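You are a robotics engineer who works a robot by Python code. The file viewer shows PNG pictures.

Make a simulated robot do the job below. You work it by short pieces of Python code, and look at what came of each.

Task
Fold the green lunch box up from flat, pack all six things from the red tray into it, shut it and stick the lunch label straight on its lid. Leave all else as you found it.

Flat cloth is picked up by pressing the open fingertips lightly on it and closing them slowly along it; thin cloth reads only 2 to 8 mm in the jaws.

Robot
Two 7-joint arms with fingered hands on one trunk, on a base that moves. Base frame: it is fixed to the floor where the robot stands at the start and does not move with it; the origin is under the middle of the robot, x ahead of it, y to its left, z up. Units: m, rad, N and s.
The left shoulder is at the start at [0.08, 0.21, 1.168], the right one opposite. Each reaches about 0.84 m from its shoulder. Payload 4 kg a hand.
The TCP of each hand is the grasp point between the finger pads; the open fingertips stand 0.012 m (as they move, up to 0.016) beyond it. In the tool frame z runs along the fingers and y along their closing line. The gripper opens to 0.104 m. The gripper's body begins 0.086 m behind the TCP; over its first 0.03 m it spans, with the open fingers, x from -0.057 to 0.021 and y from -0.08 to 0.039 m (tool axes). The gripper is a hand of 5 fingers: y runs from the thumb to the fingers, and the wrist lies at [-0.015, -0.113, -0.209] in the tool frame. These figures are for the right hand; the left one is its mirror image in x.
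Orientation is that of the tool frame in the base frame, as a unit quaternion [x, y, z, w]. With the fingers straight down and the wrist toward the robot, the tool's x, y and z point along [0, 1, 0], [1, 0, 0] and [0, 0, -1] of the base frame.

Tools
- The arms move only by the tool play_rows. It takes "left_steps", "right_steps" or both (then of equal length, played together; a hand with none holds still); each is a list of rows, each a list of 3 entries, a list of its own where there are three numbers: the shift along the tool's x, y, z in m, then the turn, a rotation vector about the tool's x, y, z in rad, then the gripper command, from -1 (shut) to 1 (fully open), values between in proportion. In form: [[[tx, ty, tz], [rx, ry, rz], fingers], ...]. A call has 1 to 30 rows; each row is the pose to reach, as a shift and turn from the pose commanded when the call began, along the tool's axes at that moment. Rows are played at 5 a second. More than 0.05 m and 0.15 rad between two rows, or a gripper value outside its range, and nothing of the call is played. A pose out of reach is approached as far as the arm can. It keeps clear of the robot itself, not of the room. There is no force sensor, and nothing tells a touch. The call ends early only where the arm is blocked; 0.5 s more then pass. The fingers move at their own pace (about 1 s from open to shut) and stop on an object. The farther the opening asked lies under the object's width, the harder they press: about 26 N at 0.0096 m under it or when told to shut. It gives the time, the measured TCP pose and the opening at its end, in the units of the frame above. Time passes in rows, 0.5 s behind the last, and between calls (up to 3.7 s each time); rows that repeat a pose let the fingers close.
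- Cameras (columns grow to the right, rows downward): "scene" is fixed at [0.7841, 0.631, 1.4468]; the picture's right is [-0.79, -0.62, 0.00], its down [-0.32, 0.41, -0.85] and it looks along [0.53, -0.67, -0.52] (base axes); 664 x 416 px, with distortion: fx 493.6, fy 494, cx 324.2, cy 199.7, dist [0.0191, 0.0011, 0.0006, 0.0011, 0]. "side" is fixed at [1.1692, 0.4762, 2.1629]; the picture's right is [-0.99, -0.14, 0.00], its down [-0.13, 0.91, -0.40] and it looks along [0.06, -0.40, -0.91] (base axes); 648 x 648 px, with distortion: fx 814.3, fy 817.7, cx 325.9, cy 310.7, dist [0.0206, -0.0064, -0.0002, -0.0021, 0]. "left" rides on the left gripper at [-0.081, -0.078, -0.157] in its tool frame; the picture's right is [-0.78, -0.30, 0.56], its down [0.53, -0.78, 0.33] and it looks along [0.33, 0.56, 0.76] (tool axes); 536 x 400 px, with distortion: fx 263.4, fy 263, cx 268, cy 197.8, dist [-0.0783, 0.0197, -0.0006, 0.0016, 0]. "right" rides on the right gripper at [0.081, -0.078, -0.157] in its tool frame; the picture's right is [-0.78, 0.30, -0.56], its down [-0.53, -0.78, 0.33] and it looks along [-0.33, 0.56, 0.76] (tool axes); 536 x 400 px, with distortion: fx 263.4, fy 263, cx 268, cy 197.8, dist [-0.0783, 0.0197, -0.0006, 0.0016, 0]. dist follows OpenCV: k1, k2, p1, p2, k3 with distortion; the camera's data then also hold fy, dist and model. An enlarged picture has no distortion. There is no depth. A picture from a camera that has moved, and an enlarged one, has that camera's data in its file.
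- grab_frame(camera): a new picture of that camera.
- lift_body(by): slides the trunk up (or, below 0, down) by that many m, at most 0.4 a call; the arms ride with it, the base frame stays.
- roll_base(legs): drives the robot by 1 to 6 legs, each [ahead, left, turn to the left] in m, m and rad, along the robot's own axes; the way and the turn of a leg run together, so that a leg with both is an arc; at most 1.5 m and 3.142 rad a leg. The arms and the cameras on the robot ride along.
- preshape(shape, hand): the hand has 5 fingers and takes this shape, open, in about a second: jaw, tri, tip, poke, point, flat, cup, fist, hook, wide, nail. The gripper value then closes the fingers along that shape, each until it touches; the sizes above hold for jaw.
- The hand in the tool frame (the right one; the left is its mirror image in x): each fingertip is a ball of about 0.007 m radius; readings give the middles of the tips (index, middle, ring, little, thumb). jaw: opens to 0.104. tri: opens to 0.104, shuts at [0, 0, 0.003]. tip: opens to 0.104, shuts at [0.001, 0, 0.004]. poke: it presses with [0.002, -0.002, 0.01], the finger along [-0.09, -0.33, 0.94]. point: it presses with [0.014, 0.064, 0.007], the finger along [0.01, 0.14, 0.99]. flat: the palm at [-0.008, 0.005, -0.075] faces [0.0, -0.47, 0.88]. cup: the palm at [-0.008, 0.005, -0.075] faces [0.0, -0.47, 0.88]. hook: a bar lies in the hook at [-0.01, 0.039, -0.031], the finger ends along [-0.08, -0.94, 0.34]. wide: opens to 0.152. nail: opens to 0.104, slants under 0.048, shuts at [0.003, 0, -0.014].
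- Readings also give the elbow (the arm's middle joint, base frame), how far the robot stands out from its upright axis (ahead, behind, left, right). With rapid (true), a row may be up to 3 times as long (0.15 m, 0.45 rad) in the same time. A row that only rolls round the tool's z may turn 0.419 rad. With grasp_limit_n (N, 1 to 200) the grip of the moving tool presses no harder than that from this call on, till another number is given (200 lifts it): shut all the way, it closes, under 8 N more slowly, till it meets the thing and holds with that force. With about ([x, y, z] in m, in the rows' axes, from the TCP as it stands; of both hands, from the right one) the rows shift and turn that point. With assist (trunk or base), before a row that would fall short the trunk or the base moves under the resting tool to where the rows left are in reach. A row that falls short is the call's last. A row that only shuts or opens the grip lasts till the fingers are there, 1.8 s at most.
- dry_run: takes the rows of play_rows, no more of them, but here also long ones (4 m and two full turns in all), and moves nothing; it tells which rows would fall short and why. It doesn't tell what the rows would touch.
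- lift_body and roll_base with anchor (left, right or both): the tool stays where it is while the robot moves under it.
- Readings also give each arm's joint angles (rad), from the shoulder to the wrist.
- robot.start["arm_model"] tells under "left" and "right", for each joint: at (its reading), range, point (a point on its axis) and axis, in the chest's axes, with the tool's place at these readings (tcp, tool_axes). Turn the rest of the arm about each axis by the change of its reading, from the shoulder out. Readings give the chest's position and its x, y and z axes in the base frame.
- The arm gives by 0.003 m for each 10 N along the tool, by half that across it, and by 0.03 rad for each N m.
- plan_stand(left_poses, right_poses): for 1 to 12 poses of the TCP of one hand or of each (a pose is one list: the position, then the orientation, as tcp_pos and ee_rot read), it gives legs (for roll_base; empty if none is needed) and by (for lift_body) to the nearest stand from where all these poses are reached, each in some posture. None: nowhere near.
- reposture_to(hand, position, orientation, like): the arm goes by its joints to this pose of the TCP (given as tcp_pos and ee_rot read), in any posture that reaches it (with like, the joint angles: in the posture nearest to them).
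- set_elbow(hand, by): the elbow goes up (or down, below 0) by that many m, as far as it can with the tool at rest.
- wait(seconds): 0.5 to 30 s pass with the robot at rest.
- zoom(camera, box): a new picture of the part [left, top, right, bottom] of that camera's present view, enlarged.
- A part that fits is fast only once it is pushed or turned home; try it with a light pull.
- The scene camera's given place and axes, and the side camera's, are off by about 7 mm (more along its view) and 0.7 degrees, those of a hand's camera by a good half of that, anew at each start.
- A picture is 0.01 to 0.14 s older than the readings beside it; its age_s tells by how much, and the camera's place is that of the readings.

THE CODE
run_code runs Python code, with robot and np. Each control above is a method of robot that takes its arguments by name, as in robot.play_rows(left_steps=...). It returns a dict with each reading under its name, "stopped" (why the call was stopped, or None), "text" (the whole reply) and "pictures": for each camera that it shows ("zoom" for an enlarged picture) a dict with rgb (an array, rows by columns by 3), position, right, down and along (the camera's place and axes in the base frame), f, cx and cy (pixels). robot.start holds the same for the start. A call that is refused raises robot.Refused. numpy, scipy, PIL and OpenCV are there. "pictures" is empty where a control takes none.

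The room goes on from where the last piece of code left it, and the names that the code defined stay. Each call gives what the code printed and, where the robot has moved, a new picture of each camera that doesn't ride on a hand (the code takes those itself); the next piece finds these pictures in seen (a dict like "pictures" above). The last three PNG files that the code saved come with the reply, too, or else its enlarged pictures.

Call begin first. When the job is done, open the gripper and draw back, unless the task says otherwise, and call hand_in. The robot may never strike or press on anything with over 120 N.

Request:
begin()

```text
The code runs in /workdir/runs/start0.
time_s: 0.0
left_tcp_pos: [0.4793, 0.1733, 0.9719]
left_ee_rot: [0.707, 0.707, -0.001, -0.001]
left_opening: 0.1038
left_shape: jaw
left_fingertips: [[-0.0058, 0.0583, 0.0027], [0.0111, 0.0588, 0.0037], [0.0281, 0.0598, 0.0003], [0.0431, 0.0577, -0.0188], [-0.0002, -0.0588, 0.0022]]
left_joint angles: [-0.061, 0.611, -0.014, 2.023, -0.042, -1.986, 0.047]
left_elbow: [0.2393, 0.2018, 0.9091]
right_tcp_pos: [0.4681, -0.2031, 0.9683]
right_ee_rot: [0.707, 0.707, 0.0, 0.0]
right_opening: 0.1035
right_shape: jaw
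right_fingertips: [[0.0058, 0.0587, 0.0027], [-0.0106, 0.0587, 0.0042], [-0.0276, 0.0583, 0.0003], [-0.0433, 0.0568, -0.0185], [-0.0003, -0.059, 0.0019]]
right_joint angles: [0.023, 0.576, 0.009, 2.066, 0.016, -1.995, -0.021]
right_elbow: [0.2264, -0.2122, 0.9035]
trunk travel left (down, up): [-0.543, 0.297]
robot x, y, heading: [0.0017, -0.0014, 0.001]
stands out: [0.556, 0.27, 0.278, 0.276]
chest position: [0.0023, -0.0006, 1.1675]
chest axes: [[1.0, 0.0, -0.0024], [0.0, 1.0, 0.0001], [0.0024, -0.0001, 1.0]]
at 0 s; pictures: scene, side
```

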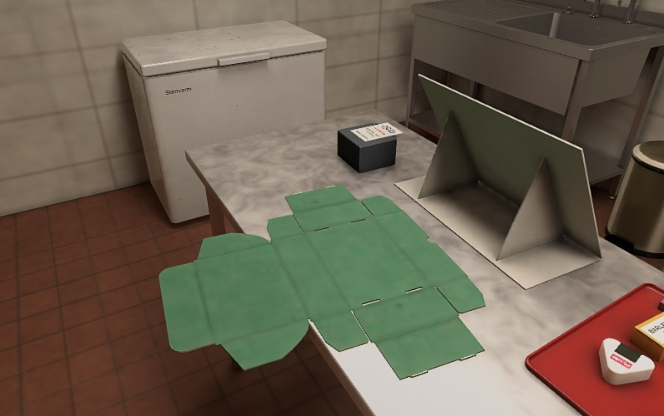

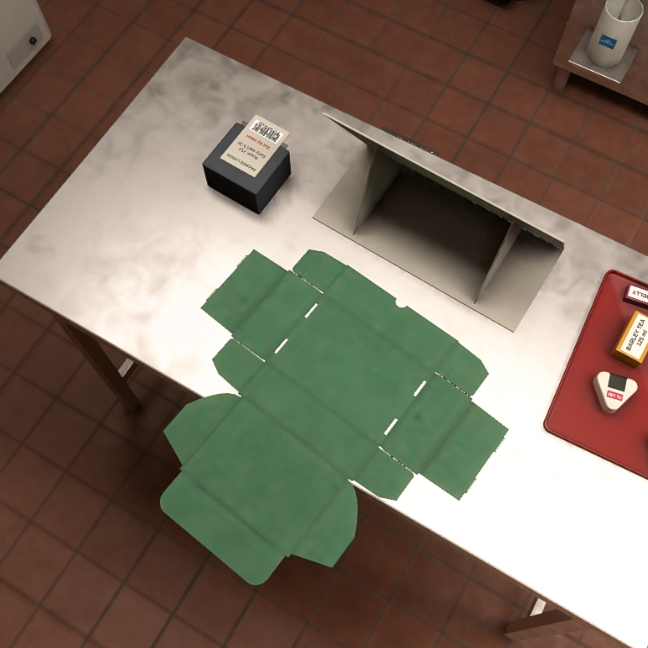

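```python
import json
for k,v in robot.start.items():
    if k not in ('pictures',): print(k, str(v)[:1500])
for c,p in robot.start['pictures'].items():
    print(c,{k:(v if k!='rgb' else v.shape) for k,v in p.items()})
from PIL import Image
for c in ['left','right']:
    r=robot.grab_frame(camera=c)
    p=r['pictures'][c]
    print(c,{k:(v if k!='rgb' else v.shape) for k,v in p.items()})
    Image.fromarray(p['rgb']).save(f'{c}.png')
print([m for m in dir(robot) if not m.startswith('_')])
```

```text
stopped None
text time_s: 0.0
left_tcp_pos: [0.4793, 0.1733, 0.9719]
left_ee_rot: [0.707, 0.707, -0.001, -0.001]
left_opening: 0.1038
left_shape: jaw
left_fingertips: [[-0.0058, 0.0583, 0.0027], [0.0111, 0.0588, 0.0037], [0.0281, 0.0598, 0.0003], [0.0431, 0.0577, -0.0188], [-0.0002, -0.0588, 0.0022]]
left_joint angles: [-0.061, 0.611, -0.014, 2.023, -0.042, -1.986, 0.047]
left_elbow: [0.2393, 0.2018, 0.9091]
right_tcp_pos: [0.4681, -0.2031, 0.9683]
right_ee_rot: [0.707, 0.707, 0.0, 0.0]
right_opening: 0.1035
right_shape: jaw
right_fingertips: [[0.0058, 0.0587, 0.0027], [-0.0106, 0.0587, 0.0042], [-0.0276, 0.0583, 0.0003], [-0.0433, 0.0568, -0.0185], [-0.0003, -0.059, 0.0019]]
right_joint angles: [0.023, 0.576, 0.009, 2.066, 0.016, -1.995, -0.021]
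right_elbow: [0.2264, -0.2122, 0.9035]
trunk travel left (down, up): [-0.543, 0.297]
robot x, y, heading: [0.0017, -0.0014, 0.001]
stands out: [0.556, 0.27, 0.278, 0.276]
chest position: [0.0023, -0.0006, 1.1675]
chest axes: [[1.0, 0.0, -0.0024], [0.0, 1.0, 0.0001], [0.0024, -0.0001, 1.0]]
time_s 0.0
left_tcp_pos [0.4793, 0.1733, 0.9719]
left_ee_rot [0.707, 0.707, -0.001, -0.001]
left_opening 0.1038
left_shape jaw
left_fingertips [[-0.0058, 0.0583, 0.0027], [0.0111, 0.0588, 0.0037], [0.0281, 0.0598, 0.0003], [0.0431, 0.0577, -0.0188], [-0.0002, -0.0588, 0.0022]]
left_joint angles [-0.061, 0.611, -0.014, 2.023, -0.042, -1.986, 0.047]
left_elbow [0.2393, 0.2018, 0.9091]
right_tcp_pos [0.4681, -0.2031, 0.9683]
right_ee_rot [0.707, 0.707, 0.0, 0.0]
right_opening 0.1035
right_shape jaw
right_fingertips [[0.0058, 0.0587, 0.0027], [-0.0106, 0.0587, 0.0042], [-0.0276, 0.0583, 0.0003], [-0.0433, 0.0568, -0.0185], [-0.0003, -0.059, 0.0019]]
right_joint angles [0.023, 0.576, 0.009, 2.066, 0.016, -1.995, -0.021]
right_elbow [0.2264, -0.2122, 0.9035]
trunk travel left (down, up) [-0.543, 0.297]
robot x, y, heading [0.0017, -0.0014, 0.001]
stands out [0.556, 0.27, 0.278, 0.276]
chest position [0.0023, -0.0006, 1.1675]
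chest axes [[1.0, 0.0, -0.0024], [0.0, 1.0, 0.0001], [0.0024, -0.0001, 1.0]]
arm_model {'left': {'at': [-0.06161, 0.61017, -0.01379, 2.02214, -0.04102, -1.98636, 0.04625], 'range': [[-1.8675, 1.8675], [-1.15192, 2.16421], [-2.56563, 2.56563], [0.03491, 2.56563], [-2.86234, 2.86234], [-2.00713, 2.00713], [-3.00197, 3.00197]], 'point': [[0.077, 0.2101, 0.0703], [0.0771, 0.2101, 0.0003], [0.1288, 0.2069, -0.0734], [0.233, 0.2008, -0.2567], [0.262, 0.1979, -0.163], [0.3607, 0.1893, 0.0153], [0.403, 0.1893, -0.0404]], 'axis': [[-0.0024, 0.0001, 1.0], [-0.0616, -0.9981, -0.0001], [-0.574, 0.0354, 0.8181], [-0.0728, -0.9973, -0.008], [-0.4836, 0.0423, -0.8742], [-0.0369, -0.9989, -0.0279], [-0.6049, 0.0001, 0.7963]], 'slides': [False, False, False, False, False, False, False], 'tcp': [0.4749, 0.1742, -0.1935], 'tool_axes': [[0.0001, 1.0, -0.0001], [1.0, -0.0001, 0.0038], [0.0038, -0.0001, -1.0]]}, 'right': {'at': [0.02217, 0.57561, 0.00942, 2.06699, 0.01553, -1.99561, -0.02059], 'range': [[-1.8675, 1.8675], [-1.15192, 2.16421], [-2.56563, 2.56563], [0.03491, 2.56563], [-2.86234, 2.86234], [-2.00713, 2.00713], [-3.00197, 3.00197]], 'point': [[0.077, -0.2099, 0.0703], [0.0771, -0.2099, 0.0003], [0.1263, -0.211, -0.0751], [0.2243, -0.213, -0.2619], [0.2524, -0.2143, -0.1679], [0.3495, -0.2181, 0.0114], [0.3919, -0.2181, -0.0443]], 'axis': [[0.0024, -0.0001, -1.0], [-0.0222, -0.9998, 0.0], [0.5463, -0.0121, -0.8375], [-0.03, -0.9995, -0.0051], [0.476, -0.0188, 0.8793], [-0.0164, -0.9998, -0.0125], [0.6049, 0.0, -0.7963]], 'slides': [False, False, False, False, False, Fals
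scene {'position': array([0.7841, 0.631 , 1.4468]), 'right': array([-0.7861, -0.6181,  0.    ]), 'down': array([-0.3244,  0.4126, -0.8512]), 'along': array([ 0.5261, -0.6691, -0.5248]), 'f': 493.6, 'cx': 324.2, 'cy': 199.7, 'fy': 494.0, 'dist': array([0.0191, 0.0011, 0.0006, 0.0011, 0.    ]), 'model': 'radial', 'age_s': 0.071, 'rgb': (416, 664, 3)}
right {'position': array([ 0.391 , -0.1216,  1.1248]), 'right': array([ 0.2957, -0.7766,  0.5563]), 'down': array([-0.7773, -0.5341, -0.3323]), 'along': array([ 0.5552, -0.3342, -0.7616]), 'f': 263.4, 'cx': 268.0, 'cy': 197.8, 'fy': 263.0, 'dist': array([-0.0783,  0.0197, -0.0006,  0.0016,  0.    ]), 'model': 'radial', 'age_s': 0.045, 'rgb': (400, 536, 3)}
left {'position': array([0.4026, 0.0934, 1.1303]), 'right': array([-0.2964, -0.7758, -0.5571]), 'down': array([-0.7765,  0.5354, -0.3324]), 'along': array([ 0.5562,  0.3341, -0.761 ]), 'f': 263.4, 'cx': 268.0, 'cy': 197.8, 'fy': 263.0, 'dist': array([-0.0783,  0.0197, -0.0006,  0.0016,  0.    ]), 'model': 'radial', 'age_s': 0.049, 'rgb': (400, 536, 3)}
side {'position': array([1.1692, 0.4762, 2.1629]), 'right': array([-0.9898, -0.1424,  0.    ]), 'down': array([-0.1302,  0.9055, -0.4039]), 'along': array([ 0.0575, -0.3997, -0.9148]), 'f': 814.3, 'cx': 325.9, 'cy': 310.7, 'fy': 817.7, 'dist': array([ 0.0206, -0.0064, -0.0002, -0.0021,  0.    ]), 'model': 'radial', 'age_s': 0.097, 'rgb': (648, 648, 3)}
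left {'position': array([0.4026, 0.0934, 1.1303]), 'right': array([-0.2964, -0.7758, -0.5571]), 'down': array([-0.7765,  0.5354, -0.3324]), 'along': array([ 0.5562,  0.3341, -0.761 ]), 'f': 263.4, 'cx': 268.0, 'cy': 197.8, 'fy': 263.0, 'dist': array([-0.0783,  0.0197, -0.0006,  0.0016,  0.    ]), 'model': 'radial', 'age_s': 0.049, 'rgb': (400, 536, 3)}
right {'position': array([ 0.391 , -0.1216,  1.1248]), 'right': array([ 0.2957, -0.7766,  0.5563]), 'down': array([-0.7773, -0.5341, -0.3323]), 'along': array([ 0.5552, -0.3342, -0.7616]), 'f': 263.4, 'cx': 268.0, 'cy': 197.8, 'fy': 263.0, 'dist': array([-0.0783,  0.0197, -0.0006,  0.0016,  0.    ]), 'model': 'radial', 'age_s': 0.045, 'rgb': (400, 536, 3)}
['Refused', 'start']
at 0 s; pictures: left.png, right.png
```

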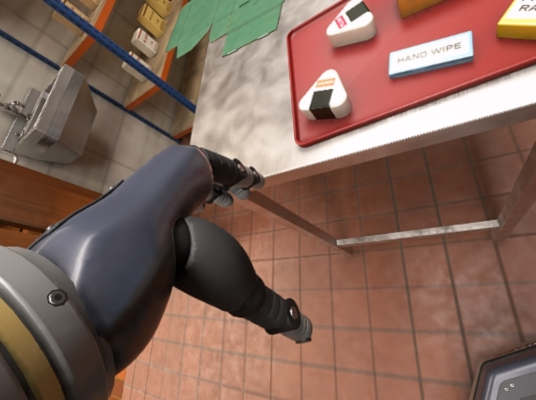

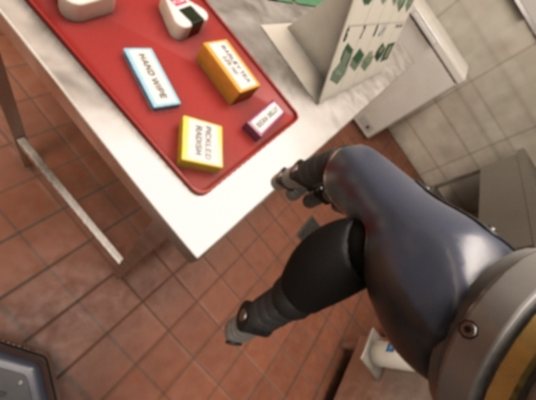

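```python
r=robot.zoom(camera='side',box=[140,230,530,620]); p=r['pictures']['zoom']; print({k:(v if k!='rgb' else v.shape) for k,v in p.items()})
Image.fromarray(p['rgb']).save('a.png')
r=robot.zoom(camera='scene',box=[140,160,510,400]); p=r['pictures']['zoom']
Image.fromarray(p['rgb']).save('b.png')
r=robot.zoom(camera='right',box=[290,0,440,110]); p=r['pictures']['zoom']
Image.fromarray(p['rgb']).save('c.png')
print(robot.start['arm_model'])
```

```text
{'position': array([1.1692, 0.4762, 2.1629]), 'right': array([-0.9898, -0.1424,  0.    ]), 'down': array([-0.1302,  0.9055, -0.4039]), 'along': array([ 0.0575, -0.3997, -0.9148]), 'f': 1354.9, 'cx': 308.3, 'cy': 135.1, 'age_s': 0.097, 'rgb': (648, 648, 3)}
{'left': {'at': [-0.06161, 0.61017, -0.01379, 2.02214, -0.04102, -1.98636, 0.04625], 'range': [[-1.8675, 1.8675], [-1.15192, 2.16421], [-2.56563, 2.56563], [0.03491, 2.56563], [-2.86234, 2.86234], [-2.00713, 2.00713], [-3.00197, 3.00197]], 'point': [[0.077, 0.2101, 0.0703], [0.0771, 0.2101, 0.0003], [0.1288, 0.2069, -0.0734], [0.233, 0.2008, -0.2567], [0.262, 0.1979, -0.163], [0.3607, 0.1893, 0.0153], [0.403, 0.1893, -0.0404]], 'axis': [[-0.0024, 0.0001, 1.0], [-0.0616, -0.9981, -0.0001], [-0.574, 0.0354, 0.8181], [-0.0728, -0.9973, -0.008], [-0.4836, 0.0423, -0.8742], [-0.0369, -0.9989, -0.0279], [-0.6049, 0.0001, 0.7963]], 'slides': [False, False, False, False, False, False, False], 'tcp': [0.4749, 0.1742, -0.1935], 'tool_axes': [[0.0001, 1.0, -0.0001], [1.0, -0.0001, 0.0038], [0.0038, -0.0001, -1.0]]}, 'right': {'at': [0.02217, 0.57561, 0.00942, 2.06699, 0.01553, -1.99561, -0.02059], 'range': [[-1.8675, 1.8675], [-1.15192, 2.16421], [-2.56563, 2.56563], [0.03491, 2.56563], [-2.86234, 2.86234], [-2.00713, 2.00713], [-3.00197, 3.00197]], 'point': [[0.077, -0.2099,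 0.0703], [0.0771, -0.2099, 0.0003], [0.1263, -0.211, -0.0751], [0.2243, -0.213, -0.2619], [0.2524, -0.2143, -0.1679], [0.3495, -0.2181, 0.0114], [0.3919, -0.2181, -0.0443]], 'axis': [[0.0024, -0.0001, -1.0], [-0.0222, -0.9998, 0.0], [0.5463, -0.0121, -0.8375], [-0.03, -0.9995, -0.0051], [0.476, -0.0188, 0.8793], [-0.0164, -0.9998, -0.0125], [0.6049, 0.0, -0.7963]], 'slides': [False, False, False, False, False, False, False], 'tcp': [0.4638, -0.2031, -0.1974], 'tool_axes': [[0.0, 1.0, 0.0], [1.0, 0.0, 0.0039], [0.0039, 0.0, -1.0]]}}
at 0 s; pictures: a.png, b.png, c.png
```

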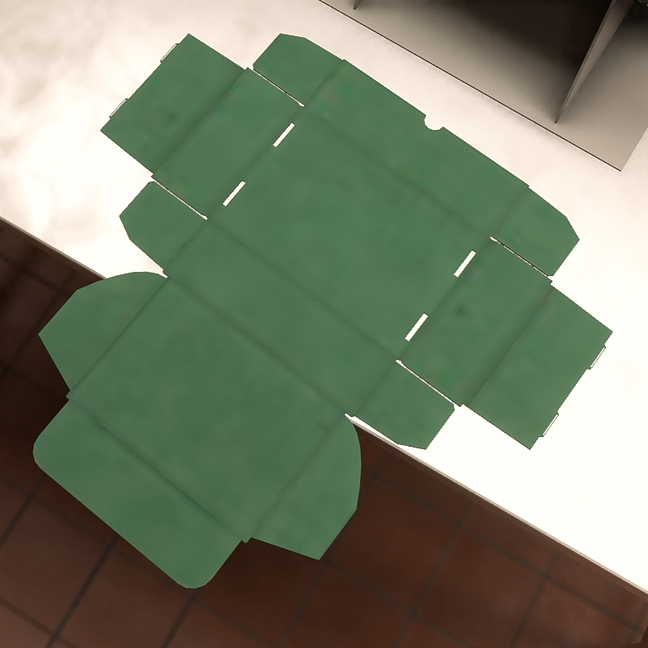

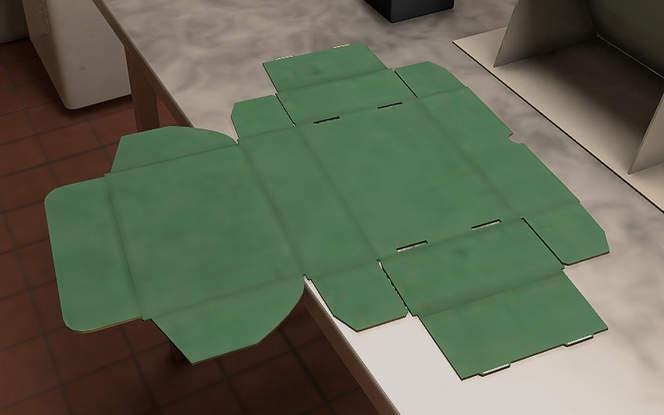

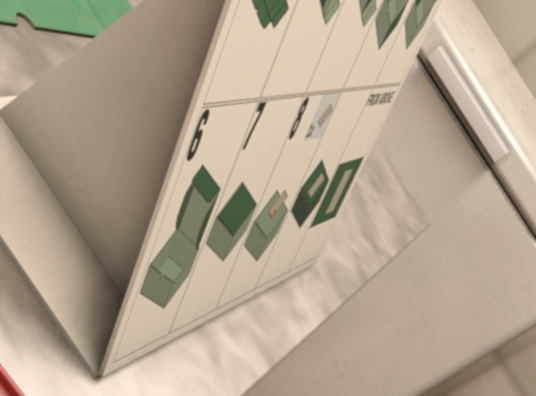

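```python
import cv2
from scipy.spatial.transform import Rotation as R
np.set_printoptions(precision=4,suppress=True,linewidth=150)
def camK(p): return np.array([[p['f'],0,p['cx']],[0,p.get('fy',p['f']),p['cy']],[0,0,1.]])
def camR(p): return np.array([p['right'],p['down'],p['along']])
def ray(p,uv):
    d=np.array(p.get('dist',np.zeros(5)),float)
    n=cv2.undistortPoints(np.array([[uv]],float),camK(p),d)[0,0]
    v=camR(p).T@np.array([n[0],n[1],1.]); return np.array(p['position']),v/np.linalg.norm(v)
def onz(p,uv,z):
    o,v=ray(p,uv); return o+v*(z-o[2])/v[2]
def tri(*obs):
    A=np.zeros((3,3));b=np.zeros(3);rs=[]
    for p,uv in obs:
        o,v=ray(p,uv);M=np.eye(3)-np.outer(v,v);A+=M;b+=M@o;rs.append((o,M))
    x=np.linalg.solve(A,b); return x,[round(float(np.linalg.norm(M@(x-o))),4) for o,M in rs]
def proj(p,X):
    X=np.atleast_2d(np.array(X,float))
    c=(X-np.array(p['position']))@camR(p).T
    uv,_=cv2.projectPoints(c,np.zeros(3),np.zeros(3),camK(p),np.array(p.get('dist',np.zeros(5)),float))
    return uv[:,0]
S0=robot.start['pictures']
sc,sd=S0['scene'],S0['side']
print('table corner',tri((sc,(185,152)),(sd,(0,258))))
print('table corner2',tri((sc,(375,110)),(sd,(187,38))))
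print('flap',tri((sc,(485,350)),(sd,(508,430))))
print('flap',tri((sc,(400,380)),(sd,(461,500))))
print('flap',tri((sc,(286,196)),(sd,(201,307))))
print('flap',tri((sc,(344,184)),(sd,(253,250))))
print('stand',tri((sc,(527,289)),(sd,(514,332))))
print('stand',tri((sc,(394,183)),(sd,(313,217))))
print('stand top',tri((sc,(419,75)),(sd,(324,113))))
print('stand top',tri((sc,(583,149)),(sd,(564,243))))
L0,R0=S0['left'],S0['right']
for z in [0.80]:
    print(onz(L0,(190,147),z),onz(R0,(193,262),z))
```

```text
table corner (array([ 1.8598, -0.1165,  0.8342]), [0.0075, 0.0075])
table corner2 (array([ 1.6168, -0.6809,  0.8389]), [0.012, 0.012])
flap (array([0.9191, 0.0705, 0.8536]), [0.0049, 0.0049])
flap (array([0.99  , 0.1971, 0.8545]), [0.0021, 0.0021])
flap (array([ 1.4657, -0.0795,  0.8505]), [0.0081, 0.0081])
flap (array([ 1.393 , -0.2047,  0.8515]), [0.0102, 0.0102])
stand (array([ 0.9168, -0.1059,  0.8535]), [0.0058, 0.0058])
stand (array([ 1.2972, -0.2843,  0.8533]), [0.0065, 0.0065])
stand top (array([ 1.2813, -0.3242,  1.111 ]), [0.0068, 0.0068])
stand top (array([ 0.9012, -0.1392,  1.1174]), [0.0058, 0.0058])
[0.8996 0.3817 0.8   ] [ 0.4808 -0.1999  0.8   ]
at 0 s; pictures: none, as the robot has not moved
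```

```python
def topview(p,z,x0,x1,y0,y1,res=0.002,T=None,grid=0.1):
    # image: up = +x, left = +y
    xs=np.arange(x1,x0,-res); ys=np.arange(y1,y0,-res)
    X,Y=np.meshgrid(xs,ys,indexing='ij')
    P=np.stack([X.ravel(),Y.ravel(),np.full(X.size,z)],1)
    if T is not None: P=T(P)
    c=(P-np.array(p['position']))@camR(p).T
    n=c[:,:2]/c[:,2:]
    d=np.array(p.get('dist',np.zeros(5)),float); r2=(n**2).sum(1)
    k=1+d[0]*r2+d[1]*r2**2
    u=n[:,0]*k+2*d[2]*n[:,0]*n[:,1]+d[3]*(r2+2*n[:,0]**2); v=n[:,1]*k+d[2]*(r2+2*n[:,1]**2)+2*d[3]*n[:,0]*n[:,1]
    u=u*p['f']+p['cx']; v=v*p.get('fy',p['f'])+p['cy']
    bad=(c[:,2]<=0)|(r2>3); u[bad]=-10
    im=cv2.remap(p['rgb'],u.reshape(X.shape).astype(np.float32),v.reshape(X.shape).astype(np.float32),cv2.INTER_CUBIC)
    im=np.ascontiguousarray(im)
    if grid:
        ov=im.copy()
        for x in np.arange(np.ceil(x0/grid)*grid,x1,grid):
            r=int(round((x1-x)/res)); cv2.line(ov,(0,r),(im.shape[1],r),(0,200,255),1); cv2.putText(im,f'{x:.2f}',(2,r-2),0,0.4,(255,0,255),1);cv2.putText(ov,f'{x:.2f}',(2,r-2),0,0.4,(255,0,255),1)
        for y in np.arange(np.ceil(y0/grid)*grid,y1,grid):
            cc=int(round((y1-y)/res)); cv2.line(ov,(cc,0),(cc,im.shape[0]),(0,200,255),1); cv2.putText(im,f'{y:.2f}',(cc+2,12),0,0.4,(255,0,255),1);cv2.putText(ov,f'{y:.2f}',(cc+2,12),0,0.4,(255,0,255),1)
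        im=cv2.addWeighted(im,0.6,ov,0.4,0)
    return im
def save(im,n): Image.fromarray(im).save(n)
save(topview(sd,0.85,0.3,2.0,-0.8,0.7),'a.png')
save(np.hstack([topview(L0,0.85,0.3,1.5,-0.5,0.6),topview(R0,0.85,0.3,1.5,-0.5,0.6)]),'b.png')
```

```text
at 0 s; pictures: a.png, b.png
```

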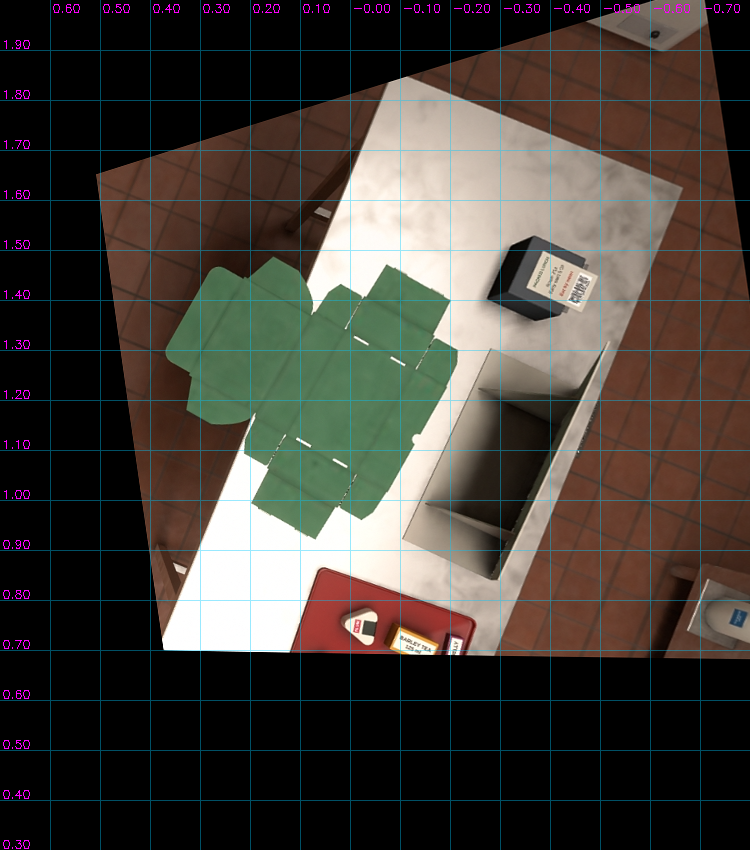

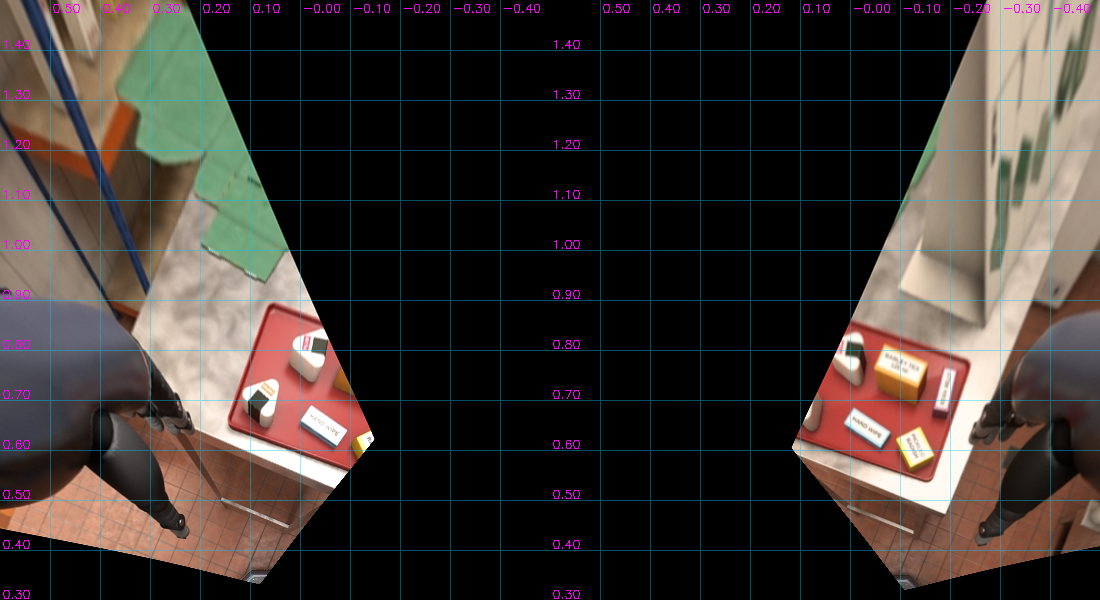

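```python
from scipy.spatial.transform import Slerp
ST={'last':robot.start}
CMD={}
def meas(h,r=None):
    r=r or ST['last']; return np.array(r[h+'_tcp_pos'],float),R.from_quat(r[h+'_ee_rot']).as_matrix()
def sync(h=None):
    for k in ([h] if h else ['left','right']):
        p,M=meas(k); g=CMD[k][2] if k in CMD else 1.0
        CMD[k]=[p,M,g]
sync()
def upd(r):
    if 'left_tcp_pos' in r: ST['last']=r
    return r
def unit(v): v=np.array(v,float); return v/np.linalg.norm(v)
def rot(ax,deg): return R.from_rotvec(unit(ax)*np.radians(deg)).as_matrix()
def ang(A,B): return np.linalg.norm(R.from_matrix(A.T@B).as_rotvec())
def frame(z,y):
    z=unit(z); y=np.array(y,float); y=unit(y-z*(y@z)); return np.stack([np.cross(y,z),y,z],1)
def interp(a,b,t):
    rv=R.from_matrix(a[1].T@b[1]).as_rotvec()
    return [a[0]+(b[0]-a[0])*t, a[1]@R.from_rotvec(rv*t).as_matrix(), a[2]+(b[2]-a[2])*t]
def fill(w,prev):
    w=list(w)+[None]*(3-len(w))
    return [np.array(w[0],float) if w[0] is not None else prev[0], w[1] if w[1] is not None else prev[1], w[2] if w[2] is not None else prev[2]]
def densify(ways,v,w):
    hs=list(ways); n=max(len(x) for x in ways.values())
    cur={h:CMD[h] for h in hs}; out={h:[] for h in hs}
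    for i in range(n):
        tg={h:fill(ways[h][min(i,len(ways[h])-1)],cur[h]) for h in hs}
        k=max(1,max(int(np.ceil(max(np.linalg.norm(tg[h][0]-cur[h][0])/v,ang(cur[h][1],tg[h][1])/w)-1e-6)) for h in hs))
        for j in range(1,k+1):
            for h in hs: out[h].append(interp(cur[h],tg[h],j/k))
        cur=tg
    return out
def torows(h,ps):
    p0,M0,_=CMD[h]
    return [[[float(x) for x in M0.T@(p-p0)],[float(x) for x in R.from_matrix(M0.T@M).as_rotvec()],float(np.clip(g,-1,1))] for p,M,g in ps]
def play(left=None,right=None,v=0.03,w=0.12,quiet=False,**kw):
    ways={h:x for h,x in (('left',left),('right',right)) if x is not None}
    d=densify(ways,v,w); n=len(next(iter(d.values()))); i=0
    while i<n:
        j=min(n,i+30)
        # keep turn from the call's start under 2.8 rad
        for k in range(i,j):
            if any(ang(CMD[h][1],d[h][k][1])>2.8 for h in d): j=k;break
        r=upd(robot.play_rows(**{h+'_steps':torows(h,d[h][i:j]) for h in d},**kw))
        if r['stopped']:
            print('STOPPED:',r['stopped']); 
            for h in d: CMD[h][2]=d[h][j-1][2]; sync(h)
            ST['ok']=False; status(); return False
        for h in d: CMD[h]=list(d[h][j-1])
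        i=j
    ST['ok']=True
    if not quiet: status(list(d))
    return True
def status(hs=('left','right')):
    r=ST['last']
    for h in hs:
        p,M=meas(h)
        print(h,'p',p,'err mm',np.round((p-CMD[h][0])*1000,1),'deg',round(np.degrees(ang(M,CMD[h][1])),1),'open',r[h+'_opening'],'q',np.round(r[h+'_joint angles'],2))
def snap(c): return robot.grab_frame(camera=c)['pictures'][c]
def zoom(c,box): return robot.zoom(camera=c,box=[int(b) for b in box])['pictures']['zoom']
# arm model
AM=robot.start['arm_model']
def fk(h,q):
    m=AM[h]; Rm=np.eye(3); t=np.zeros(3); pts=[];axs=[]
    for i in range(7):
        a=unit(m['axis'][i]); c=np.array(m['point'][i])
        pts.append(Rm@c+t); axs.append(Rm@a)
        Ri=R.from_rotvec(a*(q[i]-m['at'][i])).as_matrix()
        t=t+Rm@(c-Ri@c); Rm=Rm@Ri
    return Rm@np.array(m['tcp'])+t, Rm@np.array(m['tool_axes']).T, np.array(pts),np.array(axs)
def chest(r=None):
    r=r or ST['last']; return np.array(r['chest position']),np.array(r['chest axes']).T
for h in ['left','right']:
    p,M,pts,_=fk(h,ST['last'][h+'_joint angles']); c,C=chest(); print(c+C@p, c+pts@C.T)
```

```text
[0.477  0.174  0.9735] [[0.0795 0.2095 1.2376]
 [0.0794 0.2095 1.1676]
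 [0.131  0.2063 1.0939]
 [0.2349 0.2003 0.9104]
 [0.264  0.1974 1.0041]
 [0.3628 0.1888 1.1823]
 [0.4051 0.1889 1.1266]]
[ 0.4659 -0.2038  0.9689] [[ 0.0795 -0.2105  1.2376]
 [ 0.0794 -0.2105  1.1676]
 [ 0.1284 -0.2116  1.0921]
 [ 0.2261 -0.2137  0.9051]
 [ 0.2545 -0.215   0.999 ]
 [ 0.3521 -0.2188  1.178 ]
 [ 0.3944 -0.2188  1.1222]]
at 0 s; pictures: none, as the robot has not moved
```

```python
CAM={}
for h in ['left','right']:
    p,M=meas(h,robot.start); c=S0[h]
    CAM[h]=(M.T@(np.array(c['position'])-p), M.T@camR(c).T)
    print(CAM[h])
def campose(h,pos,at,up=(0,0,1),roll=0):
    z=unit(np.array(at)-np.array(pos)); Cm=frame(z,-np.array(up,float))@rot([0,0,1],roll)
    U,_,Vt=np.linalg.svd(CAM[h][1]); Mc=U@Vt
    M=Cm@Mc.T; return np.array(pos)-M@CAM[h][0],M
from scipy.optimize import least_squares
def ik(h,p,M,q0=None,ch=None,wq=0.01):
    c,C=ch or chest(); q0=np.array(ST['last'][h+'_joint angles'] if q0 is None else q0,float)
    lo,hi=np.array(AM[h]['range']).T
    pl=C.T@(p-c); Ml=C.T@M
    def f(q):
        a,B,_,_=fk(h,q); return np.concatenate([(a-pl)*10,R.from_matrix(Ml.T@B).as_rotvec()*2,(q-q0)*wq])
    s=least_squares(f,np.clip(q0,lo+0.021,hi-0.021),bounds=(lo+0.02,hi-0.02))
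    a,B,pts,_=fk(h,s.x)
    return s.x,np.linalg.norm(a-pl),np.degrees(ang(B,Ml)),c+pts@C.T
def lift(by,**kw):
    r=upd(robot.lift_body(by=by,**kw)); sync(); print(r['stopped'],r['chest position'],r['trunk travel left (down, up)']); return r
lift(0.2)
for roll in [-60,-30,0,30,60]:
    p,M=campose('right',(0.66,-0.62,1.2),(1.07,-0.39,0.98),roll=roll)
    q,e,a,pts=ik('right',p,M); print(roll,p,q,round(e,4),round(a,1),pts[3],pts[5])
```

```text
(array([-0.0799, -0.0771, -0.1582]), array([[-0.7758,  0.5354,  0.3341],
       [-0.2948, -0.7756,  0.5584],
       [ 0.5579,  0.3346,  0.7594]]))
(array([ 0.0815, -0.0771, -0.1565]), array([[-0.7766, -0.5341, -0.3342],
       [ 0.2957, -0.7773,  0.5552],
       [-0.5563,  0.3323,  0.7616]]))
None [0.0032, -0.0004, 1.3672] [-0.743, 0.097]
-60 [ 0.8174 -0.5665  1.1029] [ 0.6184  1.377   0.5682  0.0549  0.5019 -0.9772 -2.0324] 0.1007 28.0 [ 0.3238 -0.3704  1.293 ] [ 0.5559 -0.5595  1.2657]
-30 [ 0.8062 -0.5574  1.0914] [ 0.6516  1.3289  0.6603  0.0549  0.5802 -0.9789 -1.6118] 0.102 29.7 [ 0.3163 -0.3749  1.2801] [ 0.5387 -0.5726  1.2366]
0 [ 0.7958 -0.5427  1.0875] [ 0.6699  1.273   0.7425  0.0549  0.6606 -0.9579 -1.1707] 0.0945 28.1 [ 0.3101 -0.3751  1.2652] [ 0.5247 -0.5765  1.2033]
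30 [ 0.7891 -0.5262  1.0923] [ 0.6668  1.2223  0.806   0.0549  0.7312 -0.9157 -0.7173] 0.0793 23.5 [ 0.3071 -0.3705  1.2518] [ 0.518  -0.5699  1.1737]
60 [ 0.7879 -0.5123  1.1044] [ 0.6433  1.1915  0.8399  0.0549  0.7796 -0.852  -0.2488] 0.0591 16.9 [ 0.3083 -0.3626  1.2438] [ 0.521  -0.5561  1.156 ]
at 3 s; pictures: scene, side
```

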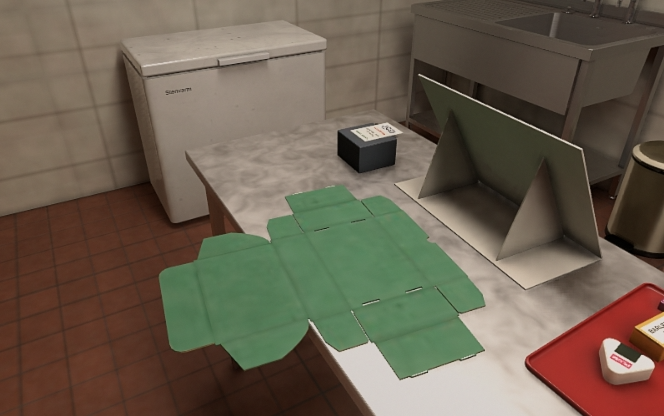

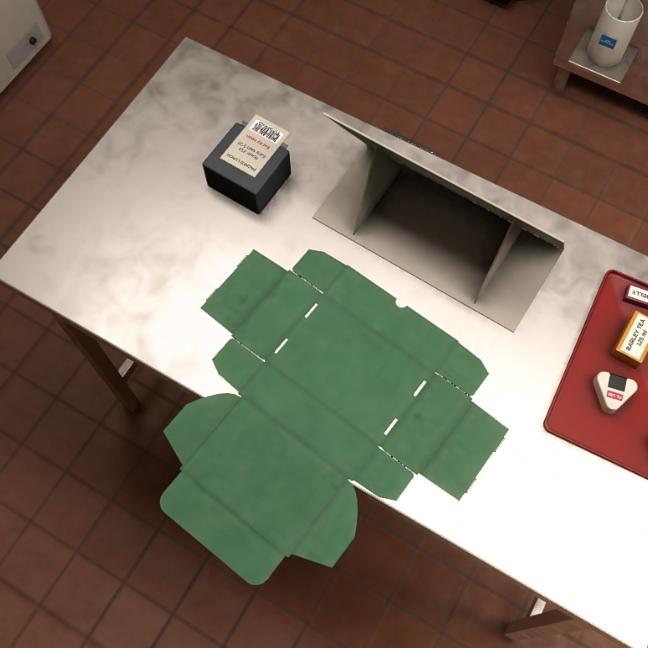

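```python
def best(h,pos,at,rolls=range(-180,180,20)):
    out=[]
    for roll in rolls:
        p,M=campose(h,pos,at,roll=roll)
        q,e,a,pts=ik(h,p,M)
        if e<0.003 and a<1: out.append((ang(M,CMD[h][1]),roll,p,M,q))
    out.sort(key=lambda t:t[0]); return out
o=best('right',(0.42,-0.55,1.25),(1.07,-0.39,0.98)); print([(round(x[0],2),x[1],x[2],x[4]) for x in o[:3]])
o2=best('left',(0.35,0.3,1.35),(1.2,0.6,0.7)); print([(round(x[0],2),x[1],x[2],x[4]) for x in o2[:3]])
play(right=[(o[0][2],o[0][3])],left=[(o2[0][2],o2[0][3])])
pr=snap('right');pl=snap('left'); save(pr['rgb'],'a.png'); save(pl['rgb'],'b.png')
```

```text
[(np.float64(0.79), -40, array([ 0.5856, -0.532 ,  1.1533]), array([ 0.8081,  1.2193,  0.5404,  0.429 ,  0.6911, -1.6362, -1.5284])), (np.float64(0.8), -20, array([ 0.5808, -0.522 ,  1.1479]), array([ 0.811 ,  1.1607,  0.6236,  0.4373,  0.7383, -1.6251, -1.2686])), (np.float64(0.92), -60, array([ 0.5909, -0.5392,  1.1619]), array([ 0.7761,  1.2243,  0.4441,  0.5274,  0.665 , -1.6552, -1.7522]))]
[(np.float64(0.32), 60, array([0.4739, 0.3748, 1.2219]), array([ 0.4409,  0.7461,  0.2586,  1.9338,  0.4143, -1.9711, -0.648 ])), (np.float64(0.34), 40, array([0.4721, 0.3647, 1.2148]), array([ 0.3816,  0.6338,  0.3952,  2.0065,  0.4737, -1.863 , -0.4001])), (np.float64(0.57), 80, array([0.4783, 0.3821, 1.2311]), array([ 0.6575,  0.8338, -0.1075,  1.874 ,  0.5101, -1.9871, -0.7462]))]
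left p [0.4719 0.3758 1.2231] err mm [-2.   1.   1.2] deg 0.2 open 0.1038 q [ 0.45  0.75  0.26  1.95  0.43 -1.99 -0.65]
right p [ 0.5838 -0.532   1.154 ] err mm [-1.8  0.   0.7] deg 0.3 open 0.1035 q [ 0.84  1.19  0.38  0.47  0.85 -1.63 -1.49]
at 7 s; pictures: scene, side, a.png, b.png
```

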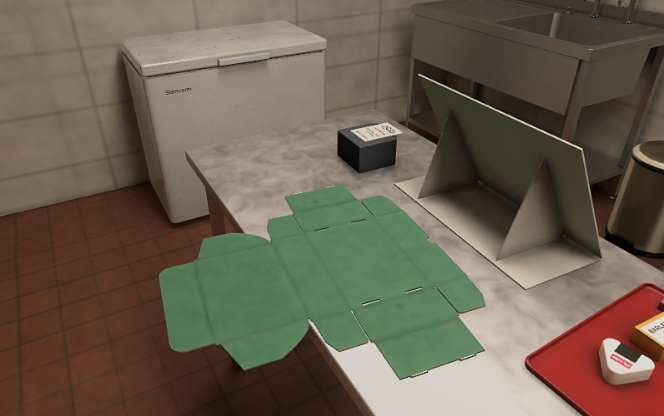

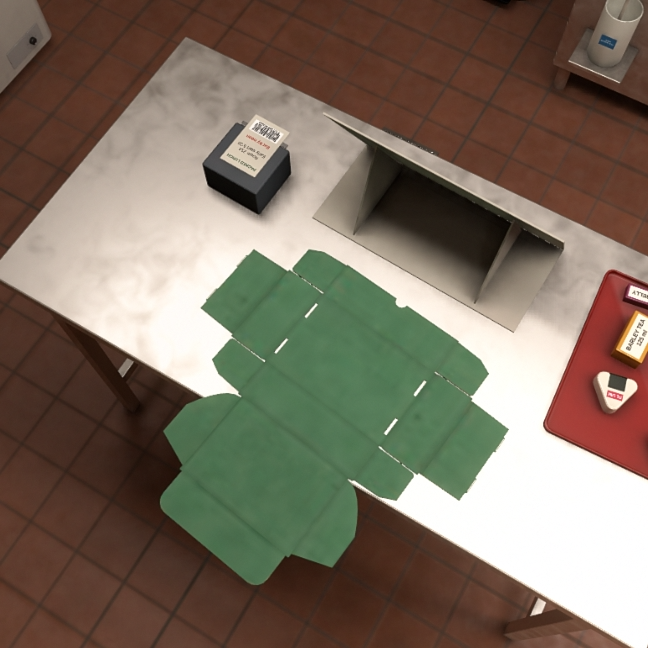

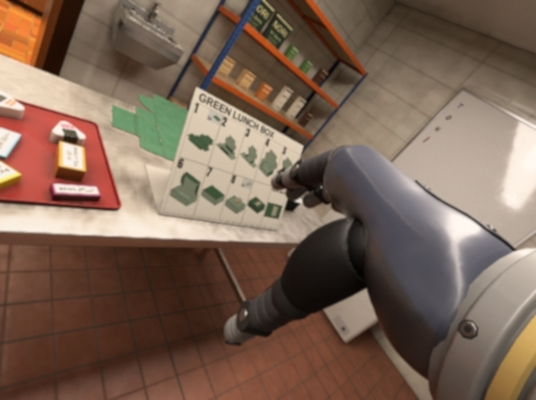

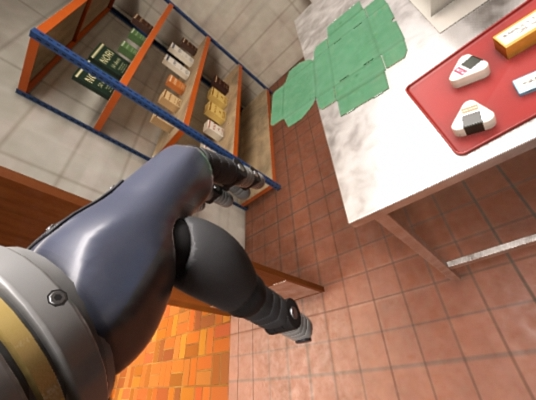

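```python
p,M=campose('right',(0.42,-0.62,1.22),(1.07,-0.54,0.92),roll=-25)
print(ik('right',p,M)[:3])
play(right=[(p,M)])
pr=snap('right'); save(pr['rgb'],'a.png')
uv=proj(pr,[(1.28,-0.47,1.11),(0.9,-0.29,1.11),(0.84,-0.29,0.85),(1.22,-0.47,0.85),(1.2813,-0.3242,1.111),(0.9012,-0.1392,1.1174)]); print(uv)
c=uv[2:].mean(0)
z=zoom('right',[c[0]-100,c[1]-75,c[0]+100,c[1]+75]); save(cv2.resize(z['rgb'],None,fx=2,fy=2,interpolation=cv2.INTER_CUBIC),'b.png')
```

```text
(array([ 1.0064,  1.3053,  0.41  ,  0.0549,  0.8516, -1.3586, -1.4638]), np.float64(0.013820788092452877), np.float64(4.666517777412948))
right p [ 0.5803 -0.5701  1.1348] err mm [ 1.3 44.6 23.3] deg 10.3 open 0.1037 q [ 0.96  1.34  0.4   0.07  0.84 -1.48 -1.56]
[[317.3397 148.6929]
 [210.9544 108.5284]
 [147.4815 210.9028]
 [269.9102 213.6423]
 [281.9793 123.7388]
 [162.2366  69.7196]]
at 8 s; pictures: scene, side, a.png, b.png
```

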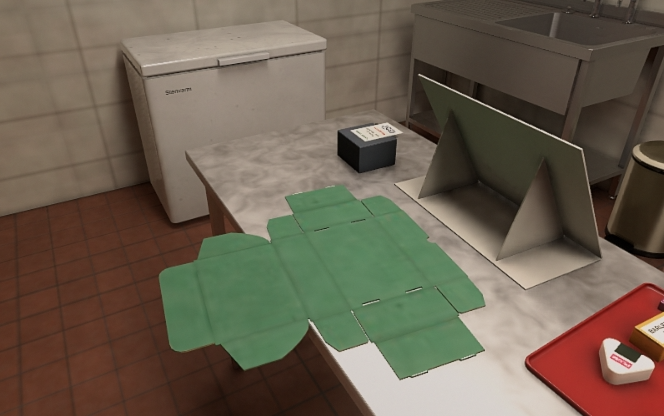

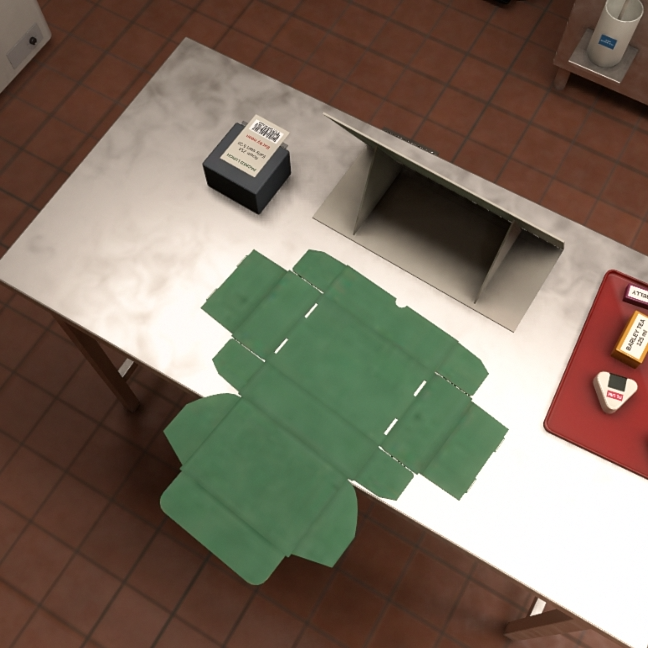

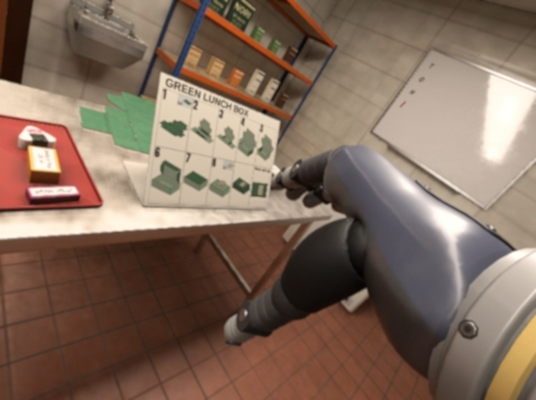

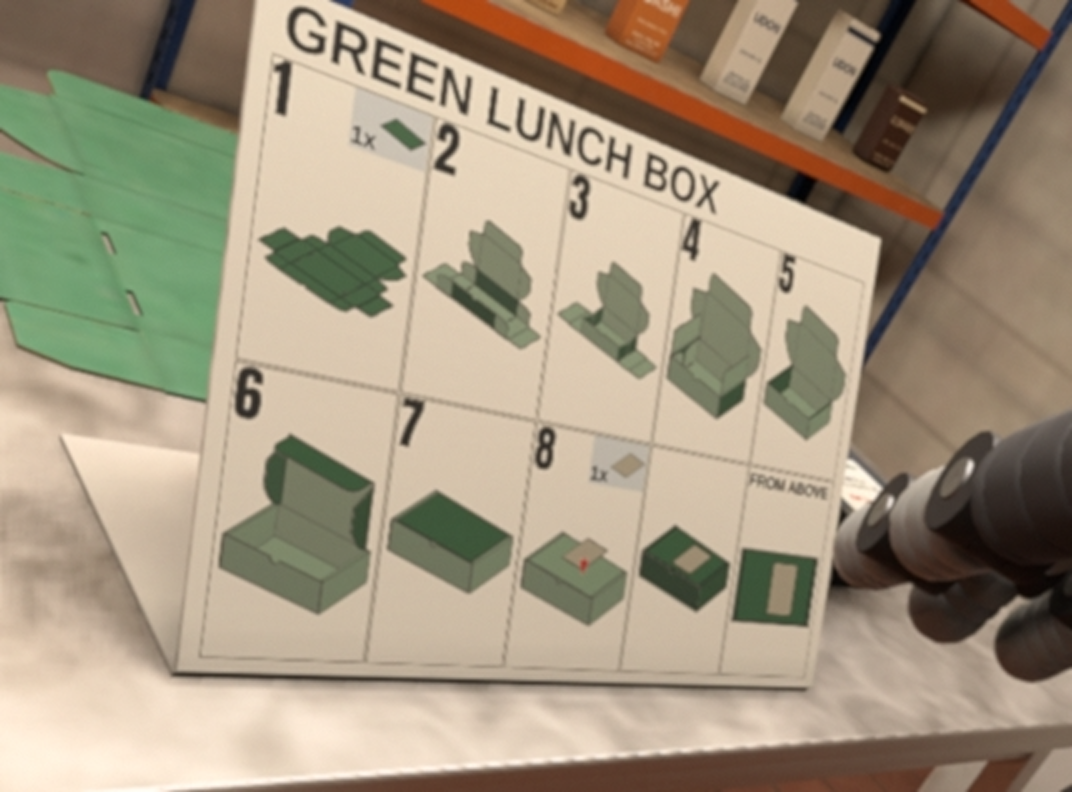

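```python
print(ST['last']['text'])
x0,y0=c[0]-100,c[1]-75
def zb(b): 
    s=200/1072
    return zoom('right',[x0+b[0]*s,y0+b[1]*s,x0+b[2]*s,y0+b[3]*s])['rgb']
save(cv2.resize(zb([230,80,700,430]),None,fx=2,fy=2,interpolation=cv2.INTER_CUBIC),'a.png')
save(cv2.resize(zb([500,160,900,460]),None,fx=2,fy=2,interpolation=cv2.INTER_CUBIC),'b.png')
save(cv2.resize(zb([480,410,860,695]),None,fx=2,fy=2,interpolation=cv2.INTER_CUBIC),'c.png')
```

```text
time_s: 7.7
left_tcp_pos: [0.4732, 0.3745, 1.2242]
left_ee_rot: [0.772, 0.624, 0.115, 0.035]
left_opening: 0.1038
left_shape: jaw
left_fingertips: [[-0.0058, 0.0583, 0.0027], [0.0111, 0.0588, 0.0037], [0.0281, 0.0598, 0.0003], [0.0431, 0.0577, -0.0188], [-0.0002, -0.0588, 0.0022]]
left_joint angles: [0.452, 0.749, 0.26, 1.946, 0.428, -1.984, -0.648]
left_elbow: [0.255, 0.2881, 1.1341]
right_tcp_pos: [0.5803, -0.5701, 1.1348]
right_ee_rot: [0.51, 0.81, 0.278, 0.083]
right_opening: 0.1037
right_shape: jaw
right_fingertips: [[0.0058, 0.0587, 0.0027], [-0.0106, 0.0587, 0.0042], [-0.0276, 0.0583, 0.0003], [-0.0433, 0.0568, -0.0185], [-0.0003, -0.059, 0.0019]]
right_joint angles: [0.962, 1.337, 0.396, 0.07, 0.841, -1.478, -1.56]
right_elbow: [0.2517, -0.4427, 1.2807]
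right hand out of reach, approached as far as the arm can: row 2 (row 2: joint 4 at its end (1 is at the shoulder); short by 0.005 m and 0.017 rad)
right joints allow a turn about the tool's z of: [2.793, 0.0]
trunk travel left (down, up): [-0.743, 0.097]
robot x, y, heading: [0.0017, -0.0014, 0.001]
stands out: [0.651, 0.27, 0.445, 0.746]
chest position: [0.0034, -0.0013, 1.366]
chest axes: [[1.0, 0.0, -0.0027], [0.0, 1.0, 0.0008], [0.0027, -0.0008, 1.0]]
at 8 s; pictures: a.png, b.png, c.png
```

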